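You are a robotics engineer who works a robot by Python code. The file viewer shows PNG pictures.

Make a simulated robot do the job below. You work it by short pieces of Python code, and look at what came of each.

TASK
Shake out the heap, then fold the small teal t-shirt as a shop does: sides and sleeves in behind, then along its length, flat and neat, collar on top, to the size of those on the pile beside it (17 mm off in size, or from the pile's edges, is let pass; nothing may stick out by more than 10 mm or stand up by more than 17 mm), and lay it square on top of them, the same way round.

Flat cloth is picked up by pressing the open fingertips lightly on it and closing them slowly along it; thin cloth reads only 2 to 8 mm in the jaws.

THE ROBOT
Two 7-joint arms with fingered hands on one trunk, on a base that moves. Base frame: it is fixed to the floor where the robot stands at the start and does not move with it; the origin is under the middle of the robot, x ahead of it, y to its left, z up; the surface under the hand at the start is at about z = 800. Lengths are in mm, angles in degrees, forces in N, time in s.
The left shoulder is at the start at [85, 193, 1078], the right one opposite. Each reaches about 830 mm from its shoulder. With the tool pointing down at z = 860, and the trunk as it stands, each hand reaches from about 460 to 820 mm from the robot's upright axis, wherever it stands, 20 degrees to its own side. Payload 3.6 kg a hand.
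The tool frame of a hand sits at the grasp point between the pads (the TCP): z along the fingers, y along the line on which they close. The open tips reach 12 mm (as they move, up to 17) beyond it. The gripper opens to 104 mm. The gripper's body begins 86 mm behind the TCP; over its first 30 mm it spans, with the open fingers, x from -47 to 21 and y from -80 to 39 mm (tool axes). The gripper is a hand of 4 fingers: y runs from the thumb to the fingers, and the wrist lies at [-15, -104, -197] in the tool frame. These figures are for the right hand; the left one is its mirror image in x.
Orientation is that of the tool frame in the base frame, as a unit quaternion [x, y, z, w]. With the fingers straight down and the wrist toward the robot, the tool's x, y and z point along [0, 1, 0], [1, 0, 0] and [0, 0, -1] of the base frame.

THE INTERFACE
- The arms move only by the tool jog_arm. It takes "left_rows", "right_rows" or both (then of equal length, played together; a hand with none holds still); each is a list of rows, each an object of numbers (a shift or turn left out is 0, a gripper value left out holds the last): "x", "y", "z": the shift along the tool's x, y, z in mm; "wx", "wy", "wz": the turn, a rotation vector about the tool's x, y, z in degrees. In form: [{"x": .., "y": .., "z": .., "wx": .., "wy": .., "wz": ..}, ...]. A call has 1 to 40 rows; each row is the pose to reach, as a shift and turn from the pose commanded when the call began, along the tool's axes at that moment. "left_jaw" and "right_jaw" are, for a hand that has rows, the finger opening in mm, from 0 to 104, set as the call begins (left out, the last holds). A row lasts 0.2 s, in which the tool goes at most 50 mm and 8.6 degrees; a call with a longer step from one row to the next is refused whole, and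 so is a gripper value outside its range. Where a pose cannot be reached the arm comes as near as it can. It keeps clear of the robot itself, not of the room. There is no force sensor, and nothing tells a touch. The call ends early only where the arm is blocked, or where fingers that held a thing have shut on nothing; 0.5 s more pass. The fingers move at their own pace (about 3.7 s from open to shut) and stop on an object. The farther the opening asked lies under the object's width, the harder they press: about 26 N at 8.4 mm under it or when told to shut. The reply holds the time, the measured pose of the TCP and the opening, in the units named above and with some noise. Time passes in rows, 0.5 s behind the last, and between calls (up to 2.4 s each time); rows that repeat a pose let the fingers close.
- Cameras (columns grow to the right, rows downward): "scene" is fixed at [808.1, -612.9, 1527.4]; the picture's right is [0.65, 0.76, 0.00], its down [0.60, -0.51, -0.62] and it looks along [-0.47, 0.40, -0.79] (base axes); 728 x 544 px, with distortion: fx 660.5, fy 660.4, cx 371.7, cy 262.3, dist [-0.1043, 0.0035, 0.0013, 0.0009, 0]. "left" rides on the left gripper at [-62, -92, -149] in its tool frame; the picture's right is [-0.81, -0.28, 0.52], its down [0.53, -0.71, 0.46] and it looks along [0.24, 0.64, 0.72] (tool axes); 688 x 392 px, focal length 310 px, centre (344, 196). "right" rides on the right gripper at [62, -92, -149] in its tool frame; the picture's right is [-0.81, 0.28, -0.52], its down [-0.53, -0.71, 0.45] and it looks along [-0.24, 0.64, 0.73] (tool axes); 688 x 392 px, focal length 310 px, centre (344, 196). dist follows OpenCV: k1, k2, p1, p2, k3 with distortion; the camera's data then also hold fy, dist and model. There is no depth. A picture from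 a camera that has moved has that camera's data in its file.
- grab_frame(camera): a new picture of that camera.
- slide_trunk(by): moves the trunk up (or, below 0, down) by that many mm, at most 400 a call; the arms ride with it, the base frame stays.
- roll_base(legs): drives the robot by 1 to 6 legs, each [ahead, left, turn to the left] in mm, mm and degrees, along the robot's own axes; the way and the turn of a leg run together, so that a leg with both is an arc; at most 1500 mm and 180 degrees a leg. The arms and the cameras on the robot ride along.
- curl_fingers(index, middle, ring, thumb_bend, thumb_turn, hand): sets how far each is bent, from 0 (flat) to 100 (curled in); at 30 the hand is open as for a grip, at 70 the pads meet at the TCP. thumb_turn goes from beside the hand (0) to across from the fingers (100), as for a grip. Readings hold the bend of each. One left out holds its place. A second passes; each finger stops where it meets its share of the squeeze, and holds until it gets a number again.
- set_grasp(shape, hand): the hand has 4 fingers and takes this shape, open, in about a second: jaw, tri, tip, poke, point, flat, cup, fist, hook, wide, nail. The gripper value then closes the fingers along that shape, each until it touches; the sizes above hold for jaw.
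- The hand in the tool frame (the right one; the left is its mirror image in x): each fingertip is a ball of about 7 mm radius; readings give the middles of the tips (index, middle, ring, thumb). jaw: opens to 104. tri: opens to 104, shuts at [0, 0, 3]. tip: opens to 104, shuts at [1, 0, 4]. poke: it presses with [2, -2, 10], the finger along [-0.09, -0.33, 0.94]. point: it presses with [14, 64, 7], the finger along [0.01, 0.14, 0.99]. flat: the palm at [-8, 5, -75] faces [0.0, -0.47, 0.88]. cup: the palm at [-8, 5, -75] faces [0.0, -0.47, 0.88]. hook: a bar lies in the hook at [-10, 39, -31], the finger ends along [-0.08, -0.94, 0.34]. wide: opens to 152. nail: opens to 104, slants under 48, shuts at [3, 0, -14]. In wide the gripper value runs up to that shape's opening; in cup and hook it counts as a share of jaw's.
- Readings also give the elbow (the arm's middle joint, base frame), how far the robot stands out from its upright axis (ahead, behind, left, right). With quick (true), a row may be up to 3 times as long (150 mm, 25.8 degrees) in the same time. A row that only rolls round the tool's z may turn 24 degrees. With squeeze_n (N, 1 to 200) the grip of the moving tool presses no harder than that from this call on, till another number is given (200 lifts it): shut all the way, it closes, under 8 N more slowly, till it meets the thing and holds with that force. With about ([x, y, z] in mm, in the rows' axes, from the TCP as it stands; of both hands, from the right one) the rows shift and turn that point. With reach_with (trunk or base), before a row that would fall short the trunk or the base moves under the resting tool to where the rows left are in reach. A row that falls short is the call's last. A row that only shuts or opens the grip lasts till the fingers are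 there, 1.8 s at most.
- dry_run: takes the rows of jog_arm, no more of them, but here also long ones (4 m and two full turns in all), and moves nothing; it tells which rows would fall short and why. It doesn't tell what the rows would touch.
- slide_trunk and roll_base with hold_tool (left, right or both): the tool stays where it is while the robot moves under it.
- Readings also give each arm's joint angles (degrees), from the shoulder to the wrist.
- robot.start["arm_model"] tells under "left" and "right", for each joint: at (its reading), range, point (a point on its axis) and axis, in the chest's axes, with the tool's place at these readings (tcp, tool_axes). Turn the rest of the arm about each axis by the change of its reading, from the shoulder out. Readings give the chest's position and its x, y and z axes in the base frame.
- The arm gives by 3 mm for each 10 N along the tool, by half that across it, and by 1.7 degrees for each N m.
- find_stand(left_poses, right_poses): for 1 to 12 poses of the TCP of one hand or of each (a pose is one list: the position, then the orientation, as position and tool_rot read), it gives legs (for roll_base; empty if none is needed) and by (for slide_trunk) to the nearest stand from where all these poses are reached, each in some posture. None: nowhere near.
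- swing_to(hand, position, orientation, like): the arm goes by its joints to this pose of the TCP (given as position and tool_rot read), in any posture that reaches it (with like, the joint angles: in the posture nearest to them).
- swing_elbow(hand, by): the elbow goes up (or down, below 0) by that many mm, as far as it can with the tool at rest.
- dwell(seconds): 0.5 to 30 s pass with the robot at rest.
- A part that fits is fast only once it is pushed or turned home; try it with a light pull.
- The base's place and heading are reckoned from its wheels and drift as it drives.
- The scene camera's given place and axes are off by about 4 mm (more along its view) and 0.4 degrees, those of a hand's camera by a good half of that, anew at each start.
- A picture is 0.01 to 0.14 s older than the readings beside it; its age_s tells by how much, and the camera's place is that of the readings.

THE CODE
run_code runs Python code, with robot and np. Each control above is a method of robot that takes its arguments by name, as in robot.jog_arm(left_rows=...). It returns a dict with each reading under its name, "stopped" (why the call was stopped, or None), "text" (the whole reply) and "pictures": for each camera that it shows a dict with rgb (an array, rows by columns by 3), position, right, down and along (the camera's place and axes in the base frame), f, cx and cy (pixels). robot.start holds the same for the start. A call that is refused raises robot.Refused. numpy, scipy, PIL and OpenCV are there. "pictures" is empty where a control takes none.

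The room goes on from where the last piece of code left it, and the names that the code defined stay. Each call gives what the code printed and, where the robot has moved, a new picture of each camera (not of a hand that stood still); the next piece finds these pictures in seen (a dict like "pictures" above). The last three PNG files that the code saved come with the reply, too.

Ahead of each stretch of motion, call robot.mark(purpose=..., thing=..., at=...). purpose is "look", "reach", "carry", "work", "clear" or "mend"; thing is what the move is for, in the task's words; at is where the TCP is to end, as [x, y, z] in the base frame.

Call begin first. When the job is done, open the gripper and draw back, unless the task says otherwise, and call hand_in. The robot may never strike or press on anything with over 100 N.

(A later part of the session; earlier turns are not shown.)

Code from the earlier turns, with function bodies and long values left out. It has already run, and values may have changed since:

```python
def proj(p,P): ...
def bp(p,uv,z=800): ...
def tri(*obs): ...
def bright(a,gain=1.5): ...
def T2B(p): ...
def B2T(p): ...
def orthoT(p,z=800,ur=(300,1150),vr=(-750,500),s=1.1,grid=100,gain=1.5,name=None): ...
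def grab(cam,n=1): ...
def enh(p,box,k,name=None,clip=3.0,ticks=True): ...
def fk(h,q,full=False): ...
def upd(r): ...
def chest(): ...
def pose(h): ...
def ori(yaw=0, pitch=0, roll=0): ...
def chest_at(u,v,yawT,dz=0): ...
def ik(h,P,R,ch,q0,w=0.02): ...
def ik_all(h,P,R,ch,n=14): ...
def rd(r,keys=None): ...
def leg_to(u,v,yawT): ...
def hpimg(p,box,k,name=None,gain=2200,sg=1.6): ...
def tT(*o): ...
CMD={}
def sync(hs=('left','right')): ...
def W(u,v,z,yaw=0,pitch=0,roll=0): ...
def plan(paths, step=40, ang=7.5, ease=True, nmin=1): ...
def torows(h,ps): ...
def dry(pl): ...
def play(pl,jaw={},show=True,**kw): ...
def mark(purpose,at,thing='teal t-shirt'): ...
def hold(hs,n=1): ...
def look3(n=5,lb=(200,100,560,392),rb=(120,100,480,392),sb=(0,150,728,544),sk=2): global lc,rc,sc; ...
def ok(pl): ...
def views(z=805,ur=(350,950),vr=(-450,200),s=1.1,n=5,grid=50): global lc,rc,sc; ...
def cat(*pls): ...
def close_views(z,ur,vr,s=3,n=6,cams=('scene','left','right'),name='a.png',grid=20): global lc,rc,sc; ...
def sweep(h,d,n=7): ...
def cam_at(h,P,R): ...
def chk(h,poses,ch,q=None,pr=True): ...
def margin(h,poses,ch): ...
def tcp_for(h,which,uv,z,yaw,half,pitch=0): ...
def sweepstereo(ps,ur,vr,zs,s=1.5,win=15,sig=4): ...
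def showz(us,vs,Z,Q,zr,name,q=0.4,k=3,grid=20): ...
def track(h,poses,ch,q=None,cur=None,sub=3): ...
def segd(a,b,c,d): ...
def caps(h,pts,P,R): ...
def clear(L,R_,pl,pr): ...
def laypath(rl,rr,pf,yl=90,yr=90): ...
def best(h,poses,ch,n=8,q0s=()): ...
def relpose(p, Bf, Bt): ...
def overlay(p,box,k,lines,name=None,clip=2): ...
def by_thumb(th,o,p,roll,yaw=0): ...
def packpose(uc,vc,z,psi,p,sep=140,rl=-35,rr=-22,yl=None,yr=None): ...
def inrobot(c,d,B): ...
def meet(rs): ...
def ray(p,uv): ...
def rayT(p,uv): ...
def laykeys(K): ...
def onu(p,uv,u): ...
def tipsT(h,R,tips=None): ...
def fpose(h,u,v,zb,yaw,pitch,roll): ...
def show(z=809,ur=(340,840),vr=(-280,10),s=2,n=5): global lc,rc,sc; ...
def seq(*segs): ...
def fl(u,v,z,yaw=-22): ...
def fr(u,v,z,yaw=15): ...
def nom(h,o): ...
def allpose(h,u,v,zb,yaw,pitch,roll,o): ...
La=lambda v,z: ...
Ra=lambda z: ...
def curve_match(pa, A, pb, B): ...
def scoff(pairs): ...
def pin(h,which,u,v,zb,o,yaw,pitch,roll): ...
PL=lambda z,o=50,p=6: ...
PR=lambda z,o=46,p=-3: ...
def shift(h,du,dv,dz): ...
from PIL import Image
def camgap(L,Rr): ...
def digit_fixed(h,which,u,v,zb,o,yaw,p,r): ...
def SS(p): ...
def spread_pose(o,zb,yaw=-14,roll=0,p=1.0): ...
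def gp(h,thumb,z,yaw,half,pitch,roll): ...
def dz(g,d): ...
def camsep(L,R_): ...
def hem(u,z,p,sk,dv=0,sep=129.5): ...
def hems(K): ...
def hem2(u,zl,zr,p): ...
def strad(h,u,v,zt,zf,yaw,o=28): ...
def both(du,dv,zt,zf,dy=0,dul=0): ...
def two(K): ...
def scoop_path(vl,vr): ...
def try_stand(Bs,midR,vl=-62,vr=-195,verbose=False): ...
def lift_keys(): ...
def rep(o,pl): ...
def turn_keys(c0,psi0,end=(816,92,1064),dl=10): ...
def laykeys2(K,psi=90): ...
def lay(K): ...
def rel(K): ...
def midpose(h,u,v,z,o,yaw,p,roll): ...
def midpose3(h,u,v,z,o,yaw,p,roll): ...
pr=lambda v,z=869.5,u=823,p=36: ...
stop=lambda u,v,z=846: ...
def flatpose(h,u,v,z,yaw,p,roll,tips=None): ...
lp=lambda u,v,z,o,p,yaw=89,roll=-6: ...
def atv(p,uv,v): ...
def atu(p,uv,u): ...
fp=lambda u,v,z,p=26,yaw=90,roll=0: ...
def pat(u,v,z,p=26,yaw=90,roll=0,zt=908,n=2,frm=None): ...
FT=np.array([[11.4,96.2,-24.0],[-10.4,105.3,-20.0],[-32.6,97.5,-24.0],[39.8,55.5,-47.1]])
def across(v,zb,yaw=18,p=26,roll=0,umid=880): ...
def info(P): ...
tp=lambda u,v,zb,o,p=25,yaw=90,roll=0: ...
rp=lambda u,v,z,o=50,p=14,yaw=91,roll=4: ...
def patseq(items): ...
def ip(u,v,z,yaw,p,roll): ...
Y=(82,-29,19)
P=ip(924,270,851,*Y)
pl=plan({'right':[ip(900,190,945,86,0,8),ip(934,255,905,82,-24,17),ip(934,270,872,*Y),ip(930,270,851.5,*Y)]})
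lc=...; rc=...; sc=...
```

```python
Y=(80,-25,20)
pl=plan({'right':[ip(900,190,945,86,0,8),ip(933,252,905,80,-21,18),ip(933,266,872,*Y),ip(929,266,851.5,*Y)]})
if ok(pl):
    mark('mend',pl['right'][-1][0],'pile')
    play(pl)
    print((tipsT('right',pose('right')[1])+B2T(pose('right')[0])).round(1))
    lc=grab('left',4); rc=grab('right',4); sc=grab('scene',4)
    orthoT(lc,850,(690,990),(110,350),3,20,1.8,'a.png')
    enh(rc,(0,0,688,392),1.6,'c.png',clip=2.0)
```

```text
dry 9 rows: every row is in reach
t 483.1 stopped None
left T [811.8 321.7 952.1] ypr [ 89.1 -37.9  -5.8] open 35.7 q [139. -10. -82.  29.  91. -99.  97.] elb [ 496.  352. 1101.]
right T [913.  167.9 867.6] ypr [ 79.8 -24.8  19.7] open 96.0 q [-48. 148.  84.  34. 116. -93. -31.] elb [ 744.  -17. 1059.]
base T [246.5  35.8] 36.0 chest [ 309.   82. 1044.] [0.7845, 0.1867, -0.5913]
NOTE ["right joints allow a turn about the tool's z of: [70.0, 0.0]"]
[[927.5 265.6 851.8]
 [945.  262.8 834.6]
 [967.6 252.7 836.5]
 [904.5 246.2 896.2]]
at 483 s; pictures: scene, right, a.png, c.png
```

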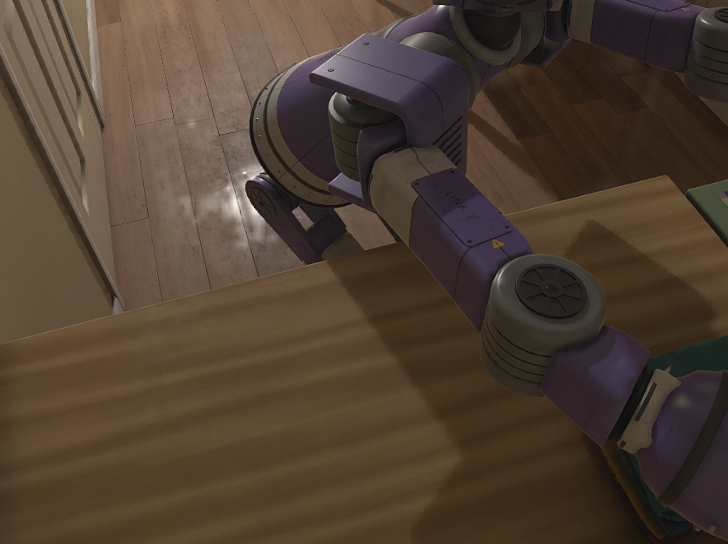

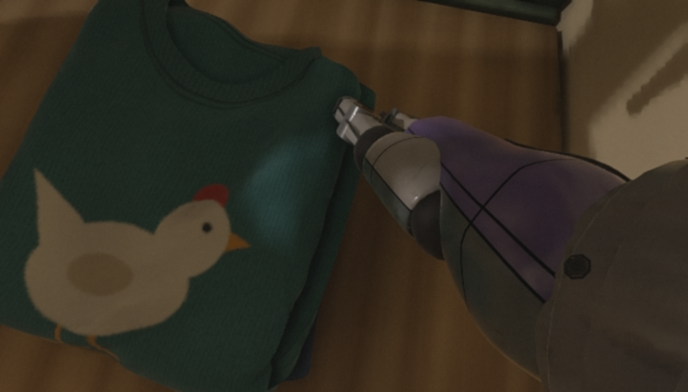

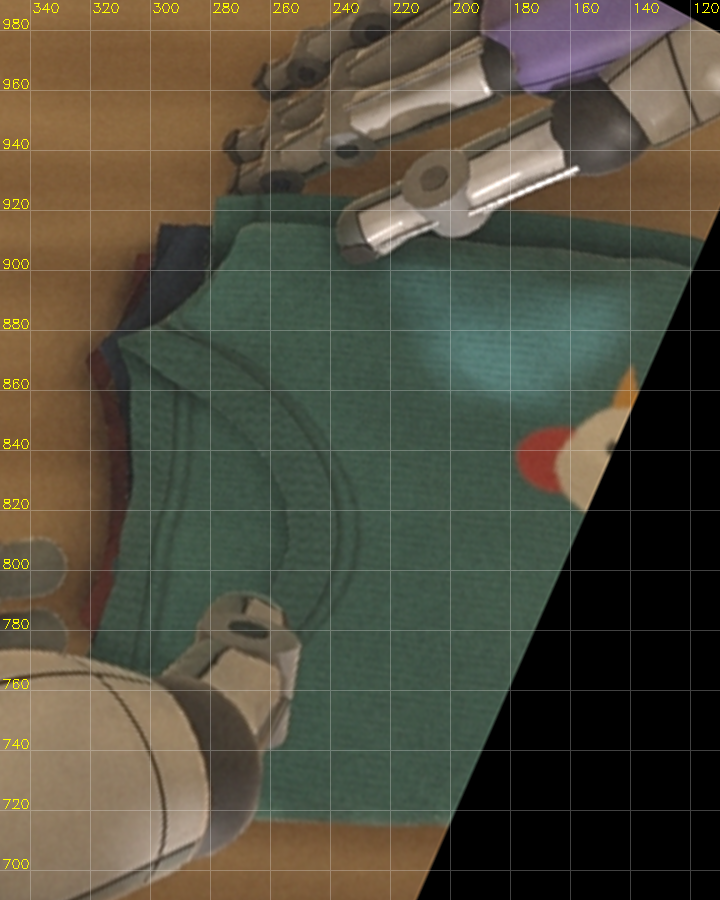

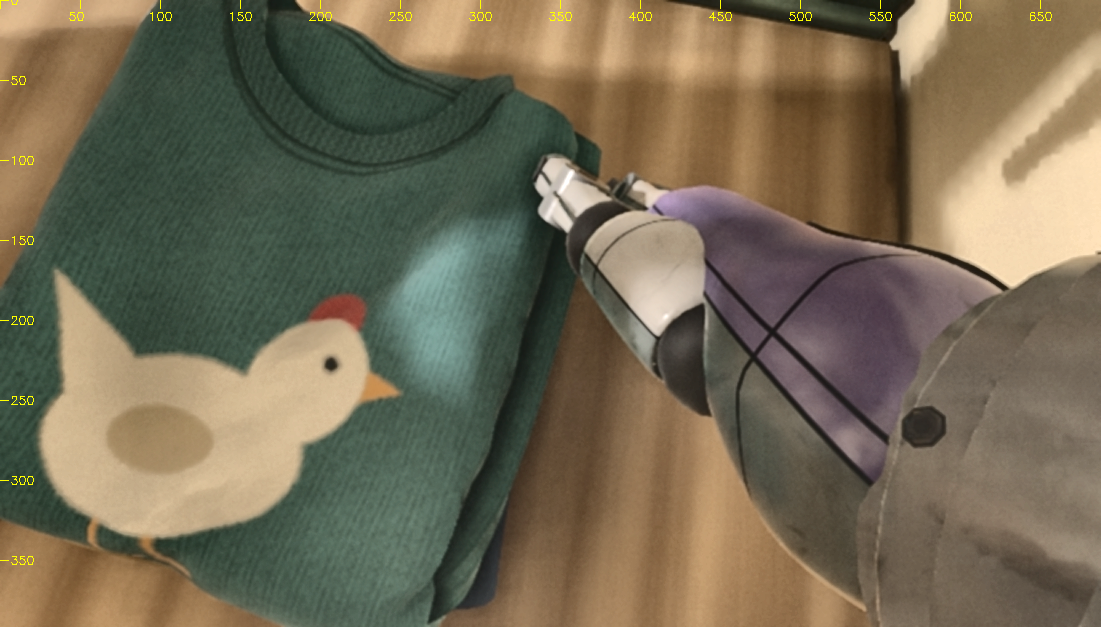

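```python
lc1,rc1=lc,rc
pl=plan({'right':[ip(917.5,266,851.5,*Y)]},step=4,ease=False)
if ok(pl):
    mark('mend',pl['right'][-1][0],'pile')
    play(pl)
    print((tipsT('right',pose('right')[1])+B2T(pose('right')[0])).round(1))
    lc=grab('left',4); rc=grab('right',4)
    A=orthoT(lc,848,(690,950),(150,350),3,20,1.8); B=orthoT(lc1,848,(690,950),(150,350),3,20,1.8)
    Image.fromarray(np.hstack([A,B])).save('a.png')
    orthoT(rc,876,(690,950),(50,350),3,20,1.8,'c.png')
```

```text
dry 3 rows: every row is in reach
t 484.4 stopped None
left T [811.8 321.9 952.5] ypr [ 89.1 -37.9  -5.8] open 35.7 q [ 137.  -10.  -77.   29.   86. -100.   97.] elb [ 497.  352. 1100.]
right T [902.4 168.9 868.2] ypr [ 79.7 -24.7  19.7] open 96.0 q [-51. 145.  93.  42. 109. -93. -26.] elb [ 745.  -35. 1053.]
base T [246.5  35.8] 36.0 chest [ 308.   81. 1049.] [0.787, 0.1873, -0.5878]
NOTE ["right joints allow a turn about the tool's z of: [70.0, 0.0]"]
[[917.2 266.4 852.8]
 [934.7 263.7 835.4]
 [957.3 253.5 837.3]
 [894.1 247.1 896.9]]
at 484 s; pictures: scene, right, a.png, c.png
```

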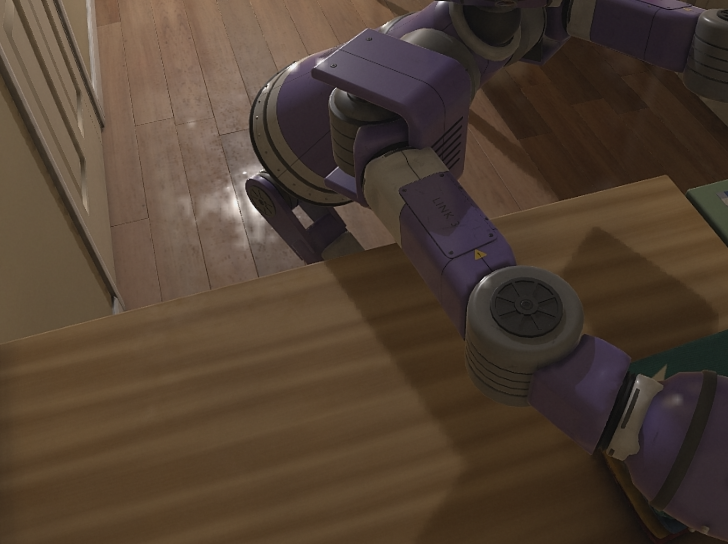

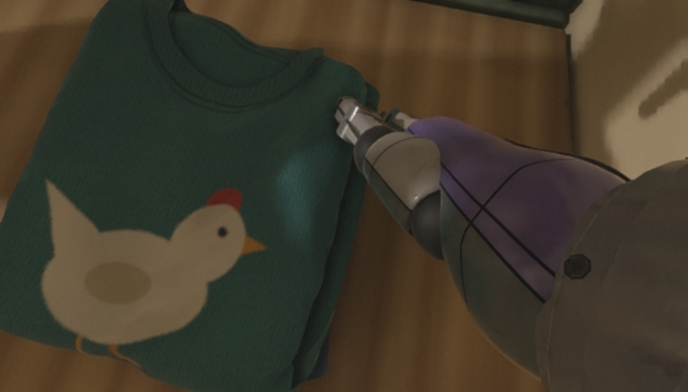

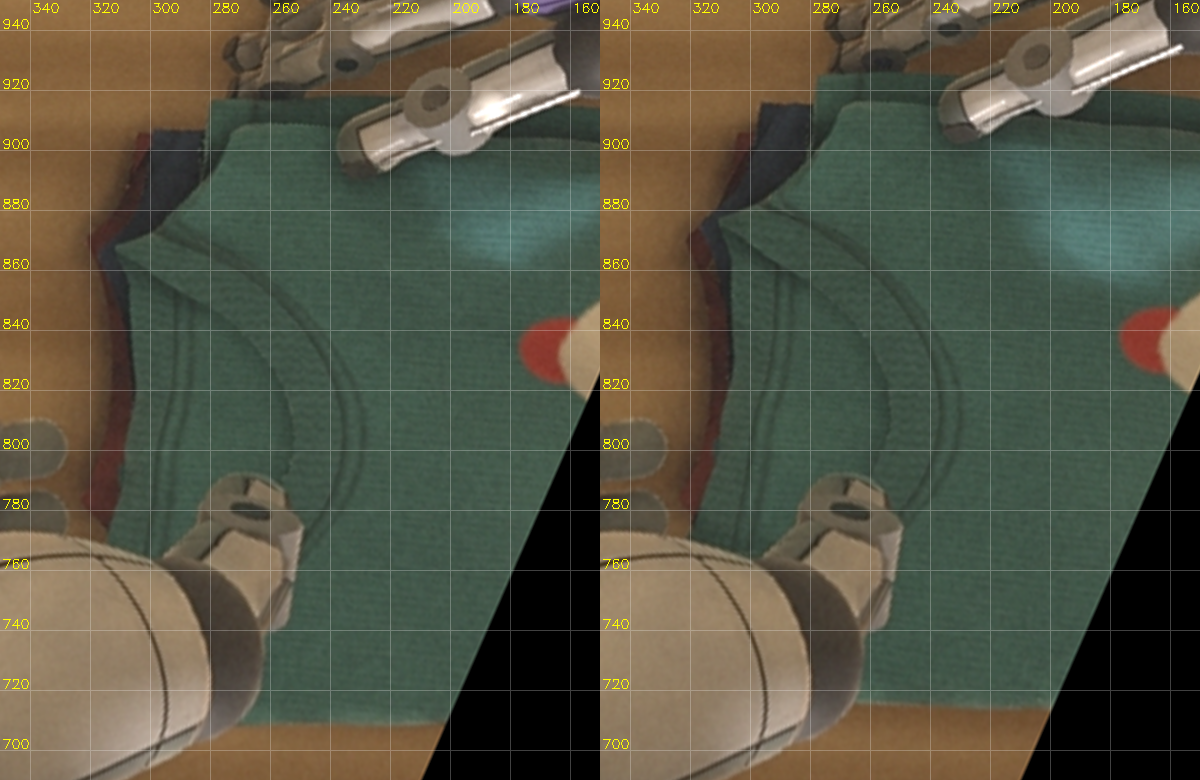

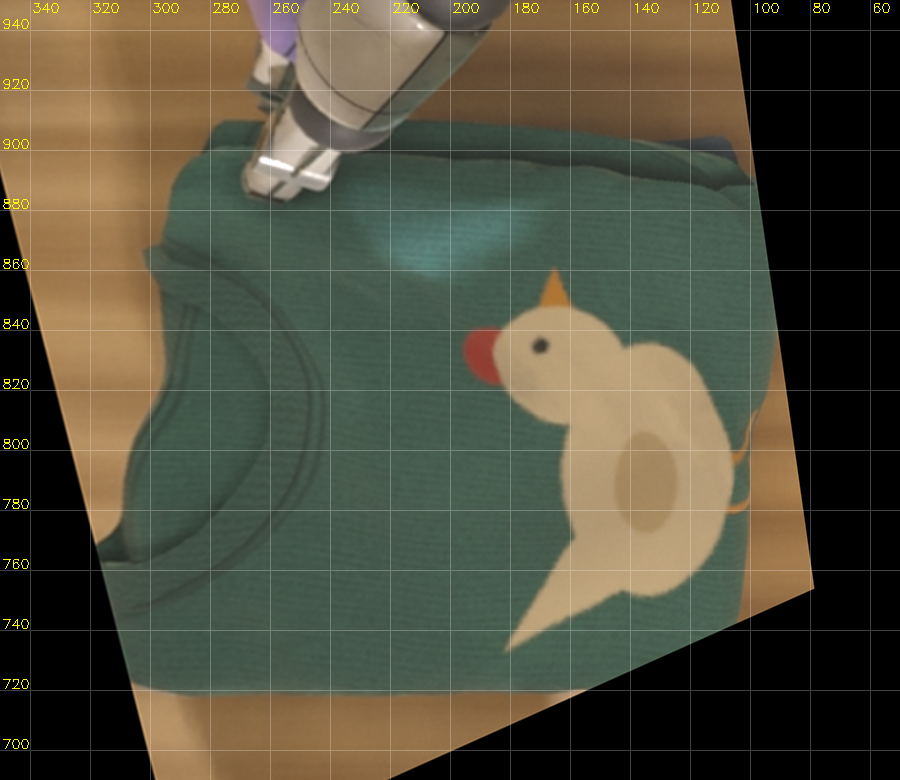

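```python
L0=CMD['left']; c=B2T(L0[0])
Rr=[ip(928,265,856,*Y),ip(932,250,905,80,-20,18),ip(900,160,975,86,0,8),W(850,-10,985,90,10,0)]
Lf=[L0,W(c[0]-12,c[1],c[2]+16,88,-38,-6),W(755,320,1000,86,-38,-4),W(705,315,1020,84,-38,-2)]
pl=plan({'left':Lf,'right':Rr})
print(min(camsep(a,b) for a,b in zip(pl['left'],pl['right'])))
if ok(pl):
    mark('clear',pl['right'][-1][0],'small teal t-shirt')
    play(pl,{'left':104})
    lc=grab('left',5); rc=grab('right',5); sc=grab('scene',5)
    orthoT(lc,872,(690,950),(50,350),3,20,1.8,'a.png')
    orthoT(rc,872,(690,950),(50,350),3,20,1.8,'b.png')
    enh(sc,(560,320,728,544),4,'c.png',clip=2.0)
    print(B2T(lc['position']),B2T(rc['position']))
```

```text
211
dry 9 rows: every row is in reach
t 486.6 stopped None
left T [ 703.8  315.7 1020. ] ypr [ 83.9 -37.8  -1.9] open 98.6 q [ 146.   11.  -82.   68.  104. -106.  110.] elb [ 427.  444. 1145.]
right T [849.8  -9.9 984.8] ypr [89.9 10.  -0.1] open 96.0 q [-42.  91. 100.  93. 126. -80. -45.] elb [ 644. -298. 1050.]
base T [246.5  35.8] 36.0 chest [ 308.   81. 1048.] [0.7867, 0.1873, -0.5882]
NOTE ["left joints allow a turn about the tool's z of: [180.0, -30.0]", "right joints allow a turn about the tool's z of: [120.0, -60.0]"]
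[ 761.34646395  328.81636491 1195.1       ] [ 788.710581  -126.3808507 1115.9      ]
at 487 s; pictures: scene, right, left, a.png, b.png, c.png
```

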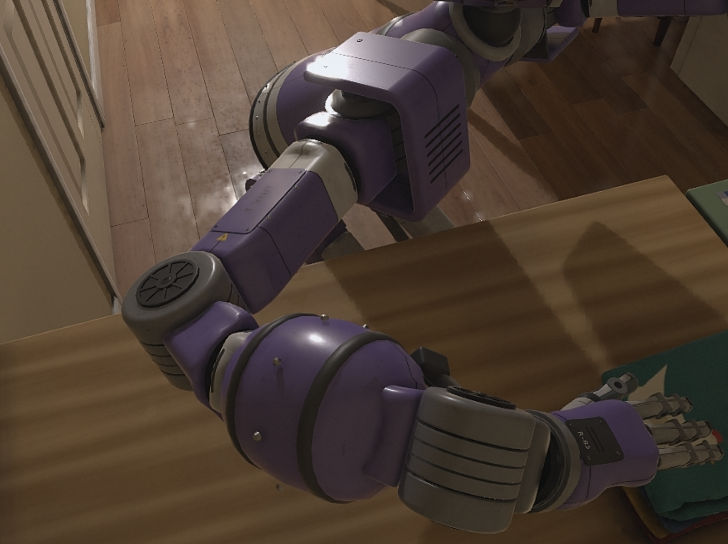

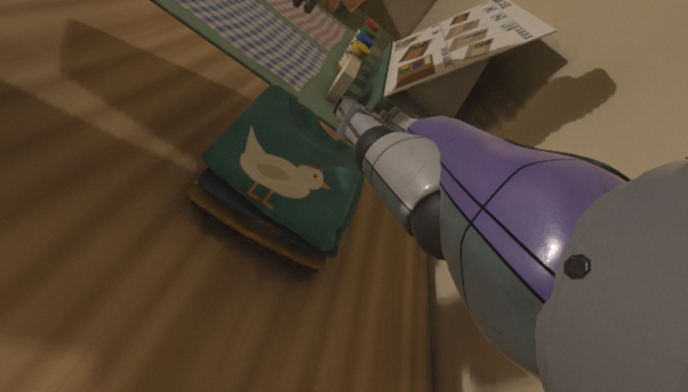

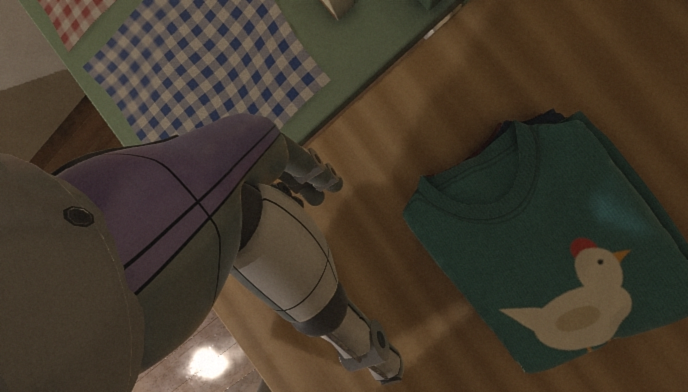

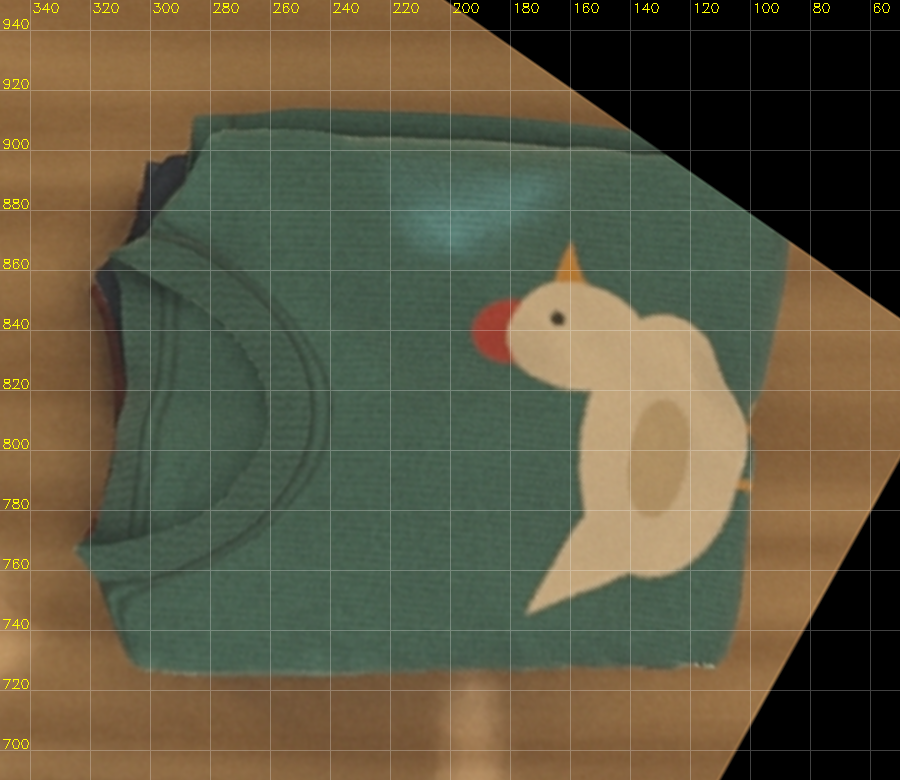

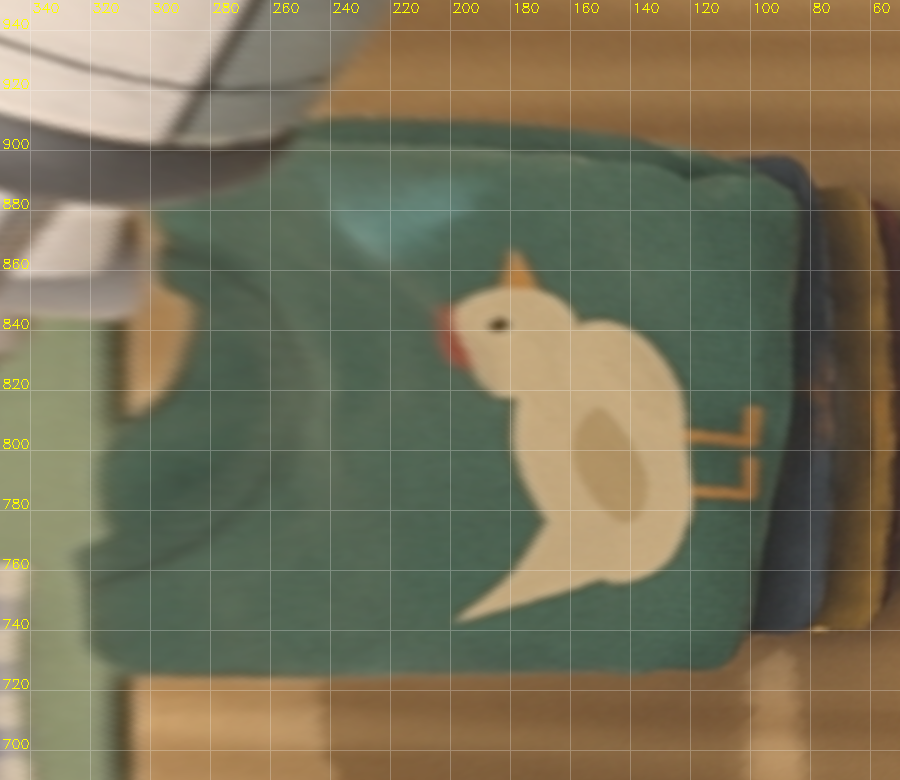

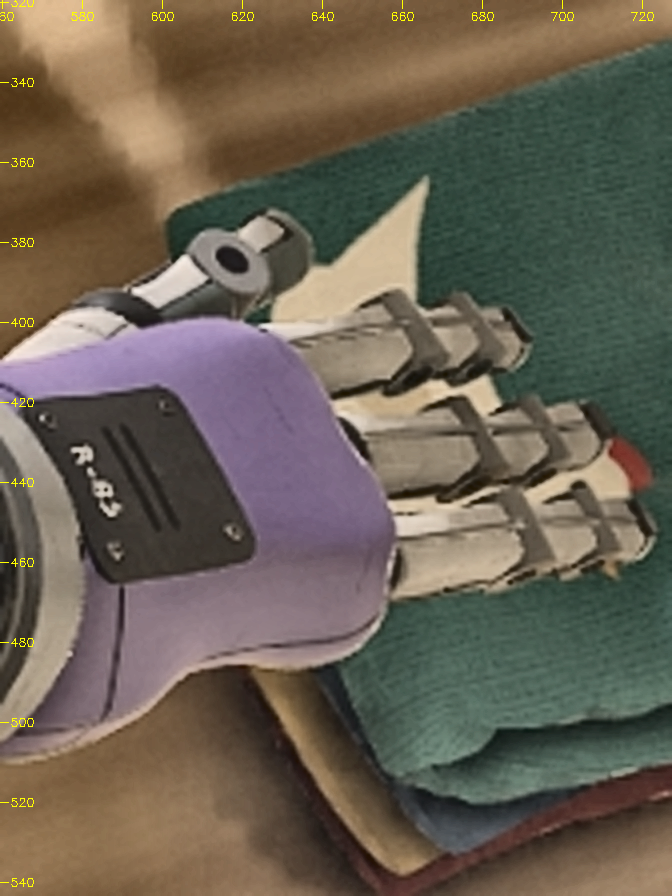

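```python
lcF,rcF,scF=lc,rc,sc
lq=lambda u,v,z,o=30,yaw=12,p=-18,roll=0: midpose3('left',u,v,z,o,yaw,p,roll)
print((tipsT('left',lq(882,256,876)[1],nom('left',30))+B2T(lq(882,256,876)[0])).round(0))
Lf=[W(770,300,1000,60,-30,-2),lq(868,262,935,50,24,-20),lq(880,256,896),lq(880,256,890)]
Rr=[W(815,15,965,90,14,0),tp(755,62,905,60,19),tp(746,92,872,32,20),tp(746,96,864,30,20)]
pl=plan({'left':Lf,'right':Rr},step=25,ang=6)
print(len(pl['left']),min(camsep(a,b) for a,b in zip(pl['left'],pl['right'])),camgap(Lf[-1],Rr[-1]))
ok(pl)
```

```text
[[885. 239. 875.]
 [882. 256. 875.]
 [879. 272. 879.]
 [843. 237. 890.]]
15 258 (array([ -89.,  117., -157.]), 83, array([-220., -246.,  -16.]))
dry 15 rows: left hand would fall short: row 9, 10, 11, 12, 13, 14, 15 (row 9: the arm would meet the robot's body; short by 16.0 mm and 5.0 degrees; no clear posture reaches the last pose from here; it does with the base 100.0 mm ahead and 0.0 to the left; it does with the tool turned by [16.0, -25.0, -7.0] degrees about the base axes; with reach_with the robot looks for a place from which the rows are in reach)
left fingertips at the last pose, as now bent (base frame): [[941.0, -122.0, 879.0], [944.0, -105.0, 878.0], [948.0, -88.0, 880.0], [832.0, -95.0, 917.0]]
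right fingertips at the last pose, as now bent (base frame): [[754.0, -97.0, 938.0], [778.0, -95.0, 933.0], [796.0, -112.0, 938.0], [711.0, -127.0, 946.0]]
at 487 s; pictures: scene
```

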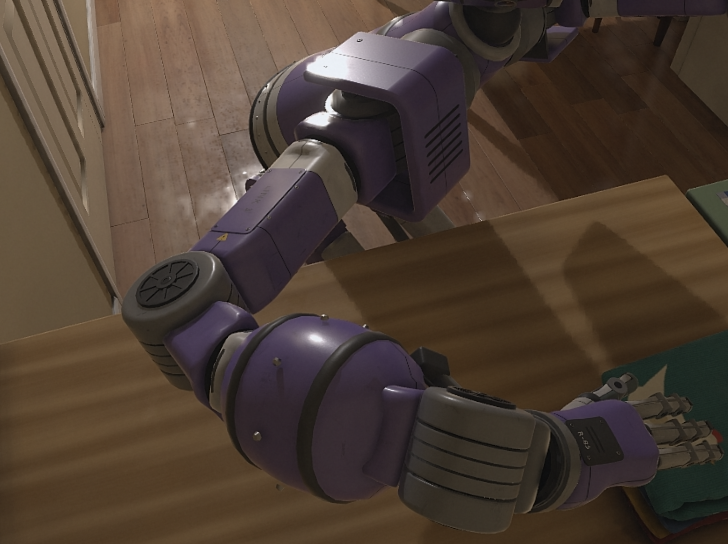

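```python
for yaw,p,o in ((0,-5,10),(-10,0,4),(10,0,4),(-15,8,4)):
    Lf=[W(770,305,1000,55,-25,-2),lq(868,268,935,o+20,yaw+12,p-3),lq(882,258,896,o,yaw,p),lq(882,258,876,o,yaw,p)]
    pl=plan({'left':Lf,'right':Rr},step=25,ang=6)
    print(yaw,p,min(camsep(a,b) for a,b in zip(pl['left'],pl['right'])),camgap(Lf[-1],Rr[-1])[1],end=' ')
    r=robot.dry_run(**{h+'_rows':torows(h,q) for h,q in pl.items()}); print(r['text'].split('\n')[0][:330])
```

```text
0 -5 237 73 every row is in reach
-10 0 244 87 every row is in reach
10 0 223 54 every row is in reach
-15 8 249 96 every row is in reach
at 487 s; pictures: scene
```

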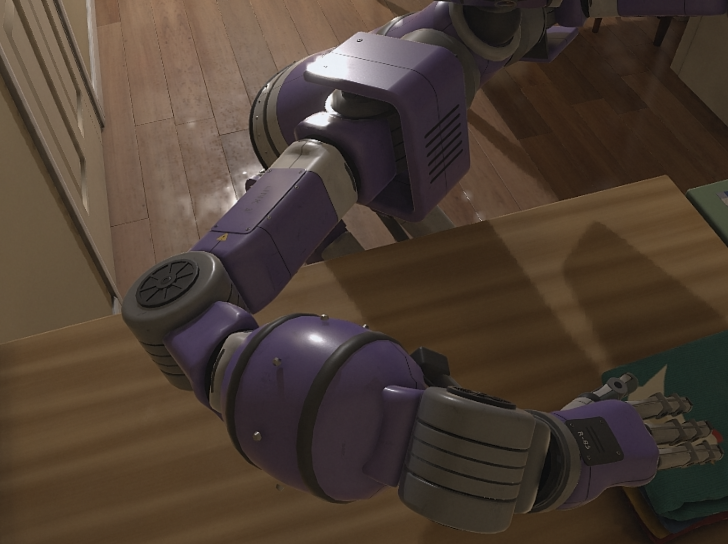

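```python
lq=lambda u,v,z,o=30,yaw=-10,p=-6,roll=0: midpose3('left',u,v,z,o,yaw,p,roll)
Lf=[W(770,305,1000,55,-25,-2),lq(866,268,935,50,2,-9),lq(880,256,894),lq(881,256,881)]
Rr=[W(815,15,965,90,14,0),tp(755,62,905,60,19),tp(746,92,872,32,20),tp(746,95,864,30,20)]
pl=plan({'left':Lf,'right':Rr},step=25,ang=6.5)
print(len(pl['left']),min(camsep(a,b) for a,b in zip(pl['left'],pl['right'])))
if ok(pl):
    mark('reach',pl['right'][-1][0],'small teal t-shirt')
    r=robot.set_grasp(shape='jaw',hand='right'); upd(r)
    play(pl,{'left':30,'right':30})
    print((tipsT('left',pose('left')[1])+B2T(pose('left')[0])).round(1)); print((tipsT('right',pose('right')[1])+B2T(pose('right')[0])).round(1))
    lc=grab('left',4); rc=grab('right',4); sc=grab('scene',4)
    enh(rc,(200,80,520,392),3,'c.png',clip=3.0)
    orthoT(lc,876,(690,950),(50,350),3,20,1.8,'a.png')
```

```text
18 246
dry 18 rows: every row is in reach
t 491.5 stopped None
left T [856.7 248.5 886.9] ypr [-10.3  -6.2  -0.1] open 31.7 q [130. -10. -84.  47.  83. -66.  12.] elb [ 501.  356. 1062.]
right T [745.7 115.1 881.5] ypr [90.  19.8  0. ] open 30.7 q [-48.  88.  83. 125. 118. -38. -36.] elb [ 631. -309. 1037.]
base T [246.5  35.8] 36.0 chest [ 308.   81. 1051.] [0.7881, 0.1876, -0.5863]
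NOTE ["left joints allow a turn about the tool's z of: [20.0, -40.0]", "right joints allow a turn about the tool's z of: [50.0, -180.0]"]
[[876.8 238.7 880.9]
 [880.3 255.5 880.8]
 [883.3 271.  884.3]
 [834.3 253.1 887.1]]
[[739.9 136.9 885.5]
 [756.6 136.9 885.4]
 [773.2 137.3 889.3]
 [744.8  94.6 871.5]]
at 492 s; pictures: scene, right, left, c.png, a.png
```

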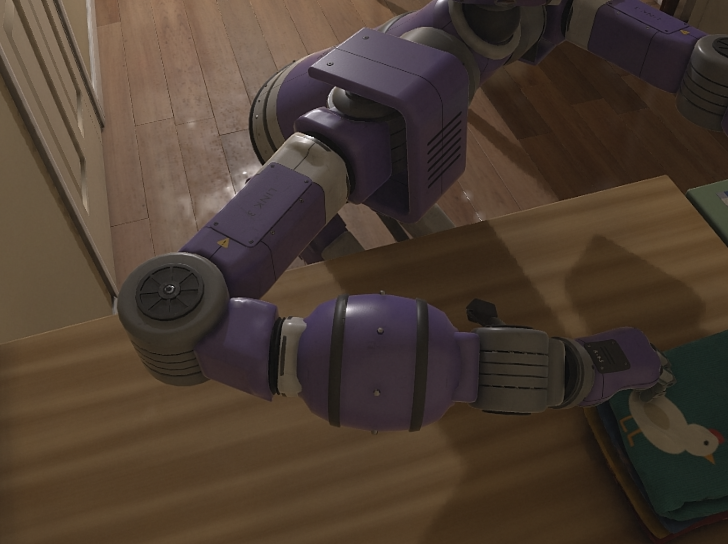

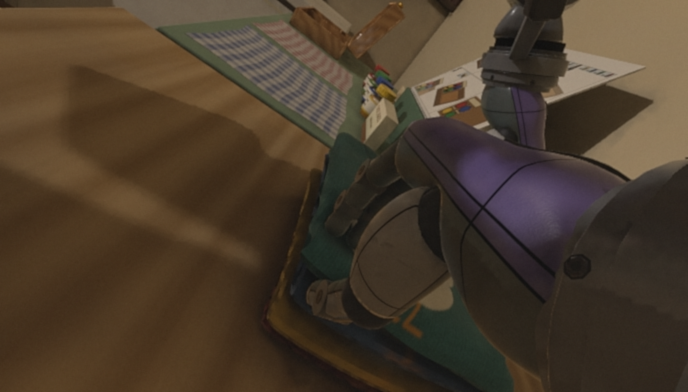

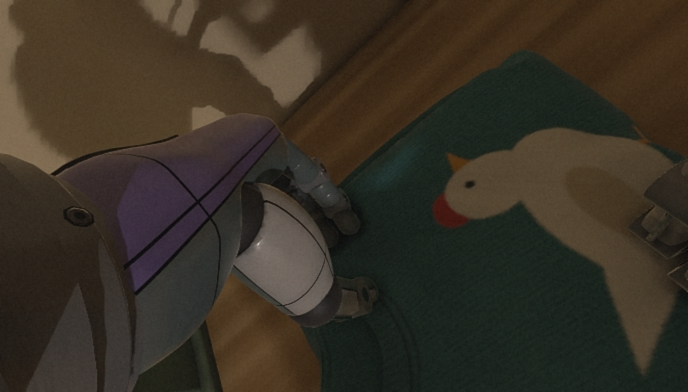

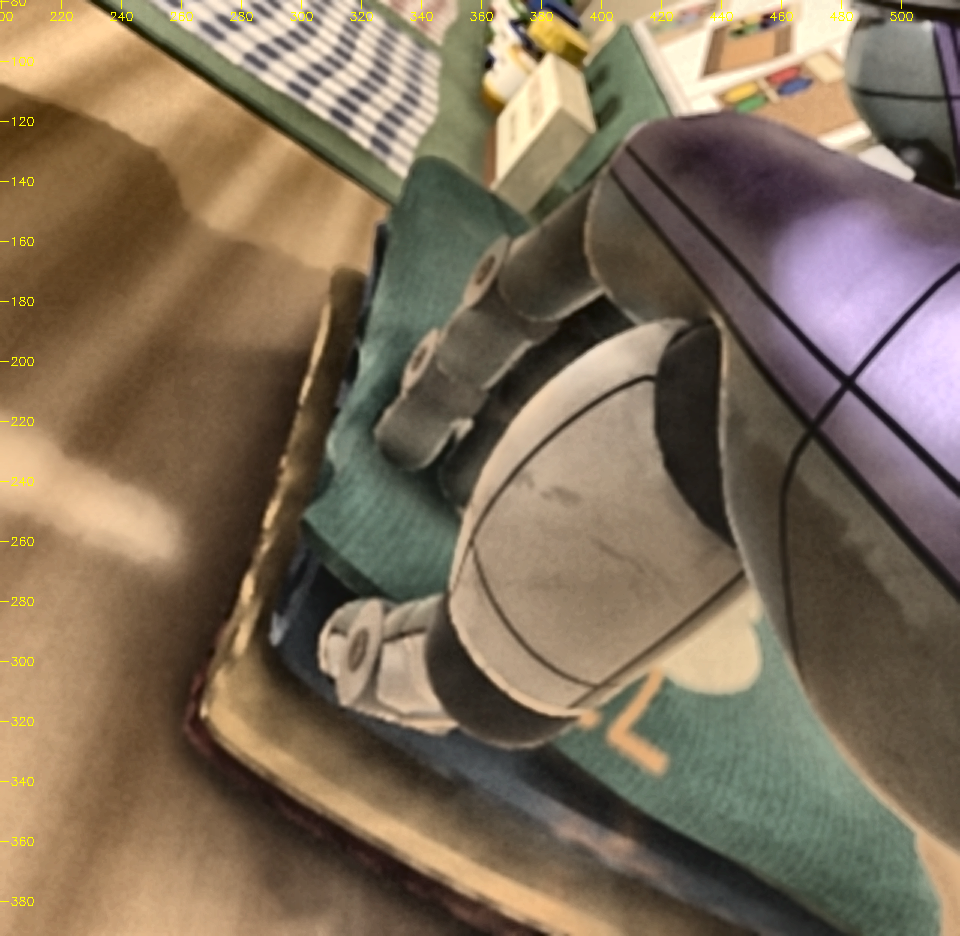

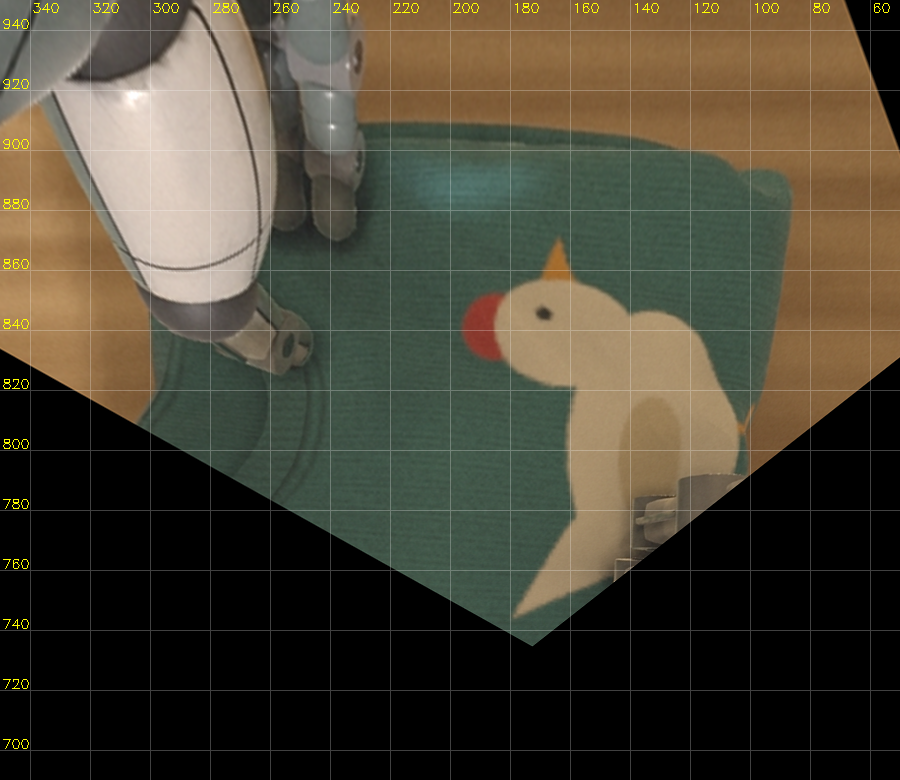

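```python
Rr=[tp(746,v,zb,o,p) for v,zb,o,p in [(99,863,27,20),(104,862.5,21,20),(109,862.5,15,21),(112,862.5,10,21),(114,862.8,7,21),(114,863,6,21),(114,863.3,6,21)]]
Lf=[lq(882,257,878),lq(884,258,876),lq(886,259,875),lq(887,260,874.5)]; Lf+= [Lf[-1]]*3
pl={'left':Lf,'right':Rr}
if ok(pl):
    mark('reach',pl['right'][-1][0],'small teal t-shirt')
    play(pl,{'right':0})
    print((tipsT('left',pose('left')[1])+B2T(pose('left')[0])).round(1)); print((tipsT('right',pose('right')[1])+B2T(pose('right')[0])).round(1)); print(B2T(CMD['right'][0]).round(1),B2T(CMD['left'][0]).round(1))
    lc1,rc1,sc1=lc,rc,sc
    lc=grab('left',4); rc=grab('right',4); sc=grab('scene',4)
    enh(rc,(200,80,520,392),3,'c.png',clip=3.0)
    orthoT(lc,876,(690,950),(50,350),3,20,1.8,'a.png')
    a=enh(sc,(560,320,728,544),3.5,clip=2.0); b=enh(sc1,(560,320,728,544),3.5,clip=2.0)
    Image.fromarray(np.hstack([a,b])).save('b.png')
```

```text
dry 7 rows: every row is in reach
t 493.4 stopped None
left T [861.8 250.9 883.3] ypr [-10.3  -5.9  -0.3] open 31.5 q [129. -11. -84.  44.  83. -66.  10.] elb [ 504.  349. 1059.]
right T [745.7 122.8 879.5] ypr [90.  21.2 -0. ] open 0.0 q [-49.  89.  82. 125. 119. -35. -37.] elb [ 636. -306. 1037.]
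base T [246.5  35.8] 36.0 chest [ 307.   81. 1051.] [0.7886, 0.1875, -0.5857]
NOTE ["left joints allow a turn about the tool's z of: [20.0, -40.0]", "right joints allow a turn about the tool's z of: [10.0, -180.0]"]
  off left [-1.9 -2.2  3.6]
[[881.9 241.  877.4]
 [885.4 257.9 877.2]
 [888.4 273.4 880.8]
 [839.3 255.5 883.4]]
[[738.6 129.4 876.9]
 [756.1 134.2 878.7]
 [774.  125.5 879.6]
 [745.3 114.  871.7]]
[746.  122.8 877.2] [863.7 253.1 879.7]
at 494 s; pictures: scene, right, left, c.png, a.png, b.png
```

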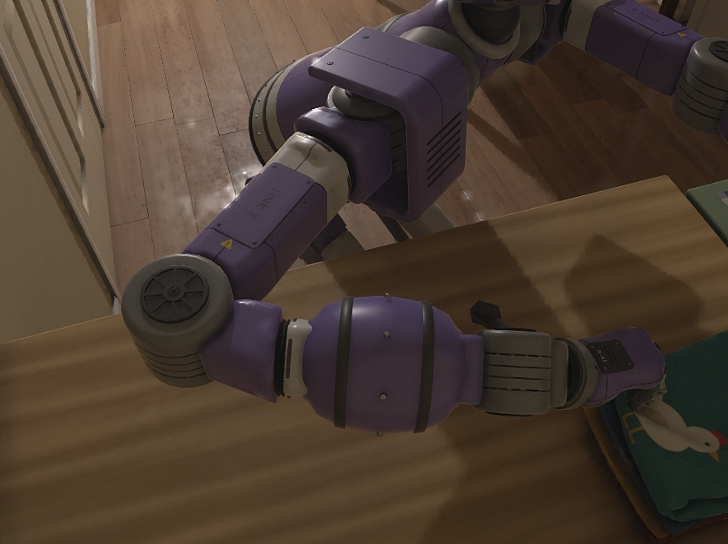

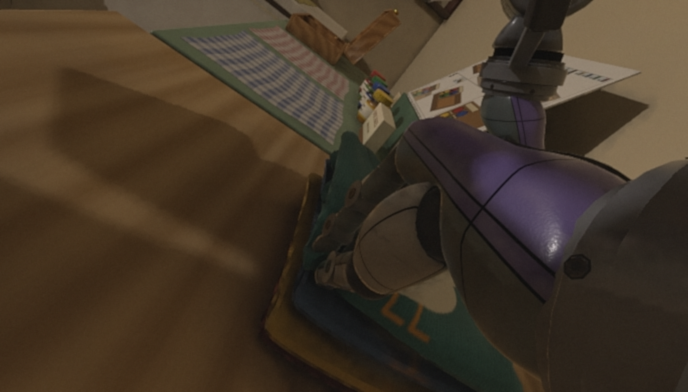

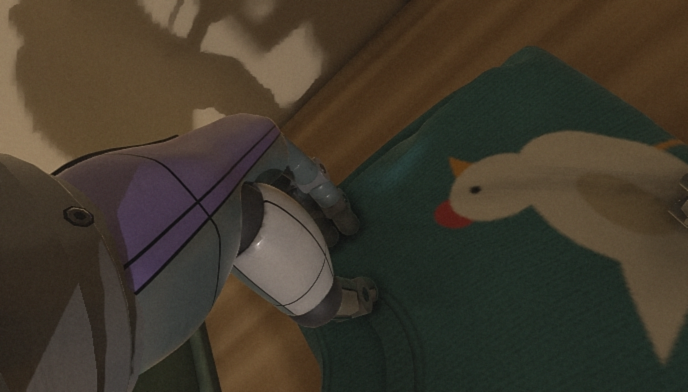

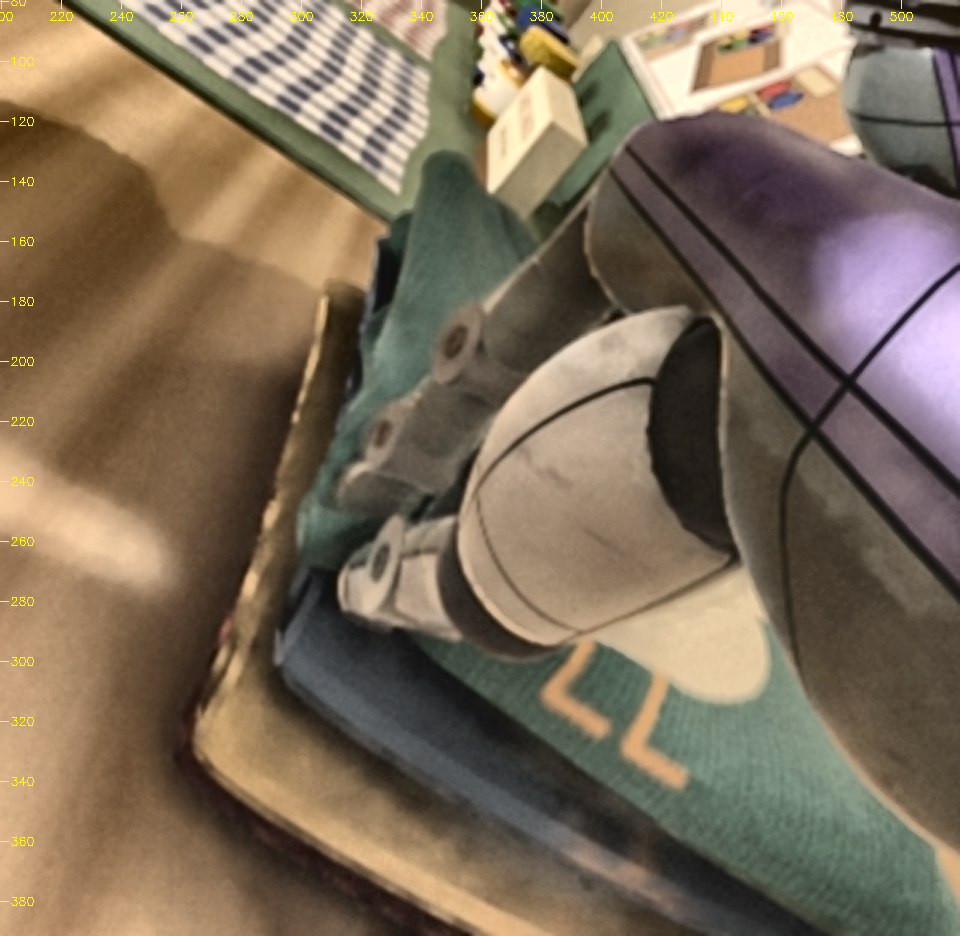

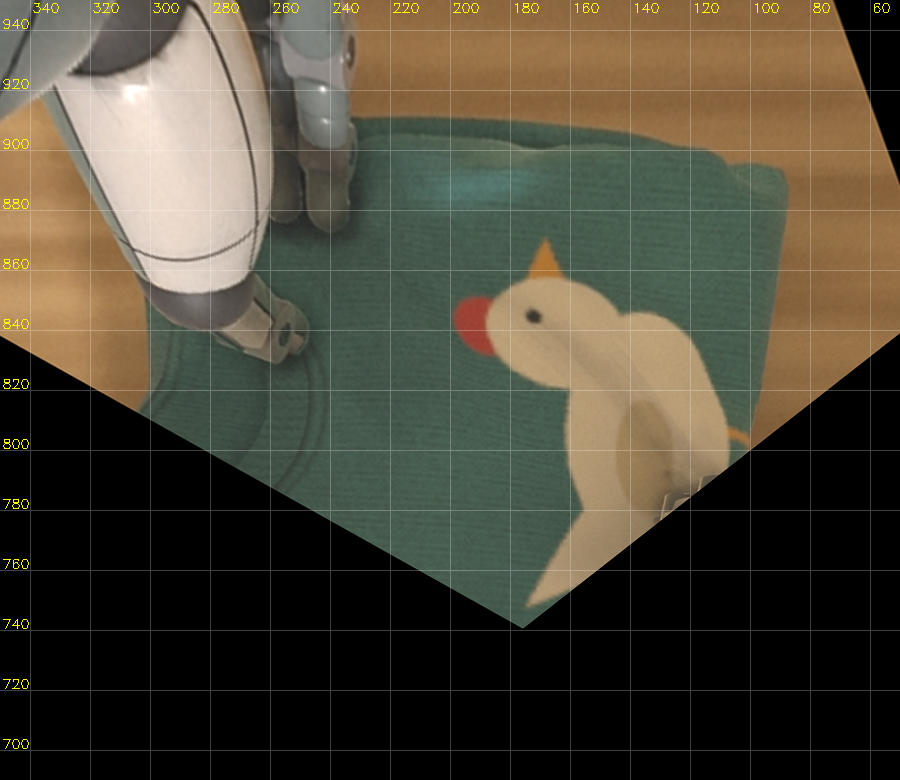

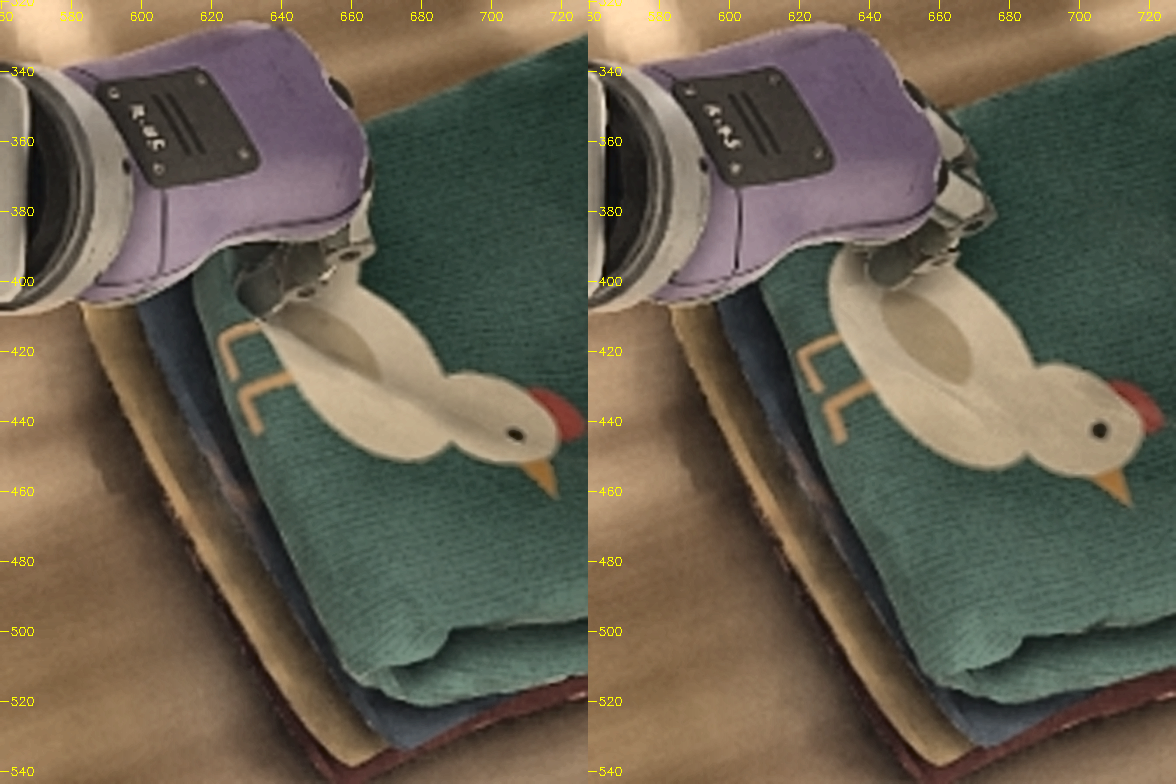

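```python
c=B2T(CMD['right'][0])
K=[(lq(885,258,881),W(c[0],c[1]-1,c[2]+6,90,21,0)),(lq(885,258,882),W(c[0]+8,c[1]-12,c[2]+7,93,21,0))]
pl=plan(two(K),step=4,ang=2)
if ok(pl):
    mark('work',pl['right'][-1][0],'small teal t-shirt')
    play(pl)
    lc2,rc2,sc2=lc,rc,sc
    lc=grab('left',4); rc=grab('right',4); sc=grab('scene',4)
    enh(rc,(200,80,520,392),3,'c.png',clip=3.0)
    orthoT(lc,876,(690,950),(50,350),3,20,1.8,'a.png')
    a=enh(sc,(560,320,728,544),3.5,clip=2.0); b=enh(sc1,(560,320,728,544),3.5,clip=2.0)
    Image.fromarray(np.hstack([a,b])).save('b.png')
```

```text
dry 7 rows: every row is in reach
t 496.1 stopped None
left T [860.3 250.6 887.5] ypr [-10.2  -6.3  -0.2] open 31.7 q [131. -11. -86.  45.  86. -65.  11.] elb [ 503.  351. 1066.]
right T [754.  111.1 884.2] ypr [92.9 20.9  0.2] open 0.0 q [-50.  88.  85. 122. 126. -40. -44.] elb [ 634. -307. 1035.]
base T [246.5  35.8] 36.0 chest [ 308.   81. 1048.] [0.7866, 0.1872, -0.5885]
NOTE ["left joints allow a turn about the tool's z of: [20.0, -40.0]", "right joints allow a turn about the tool's z of: [60.0, -170.0]"]
at 496 s; pictures: scene, right, left, c.png, a.png, b.png
```

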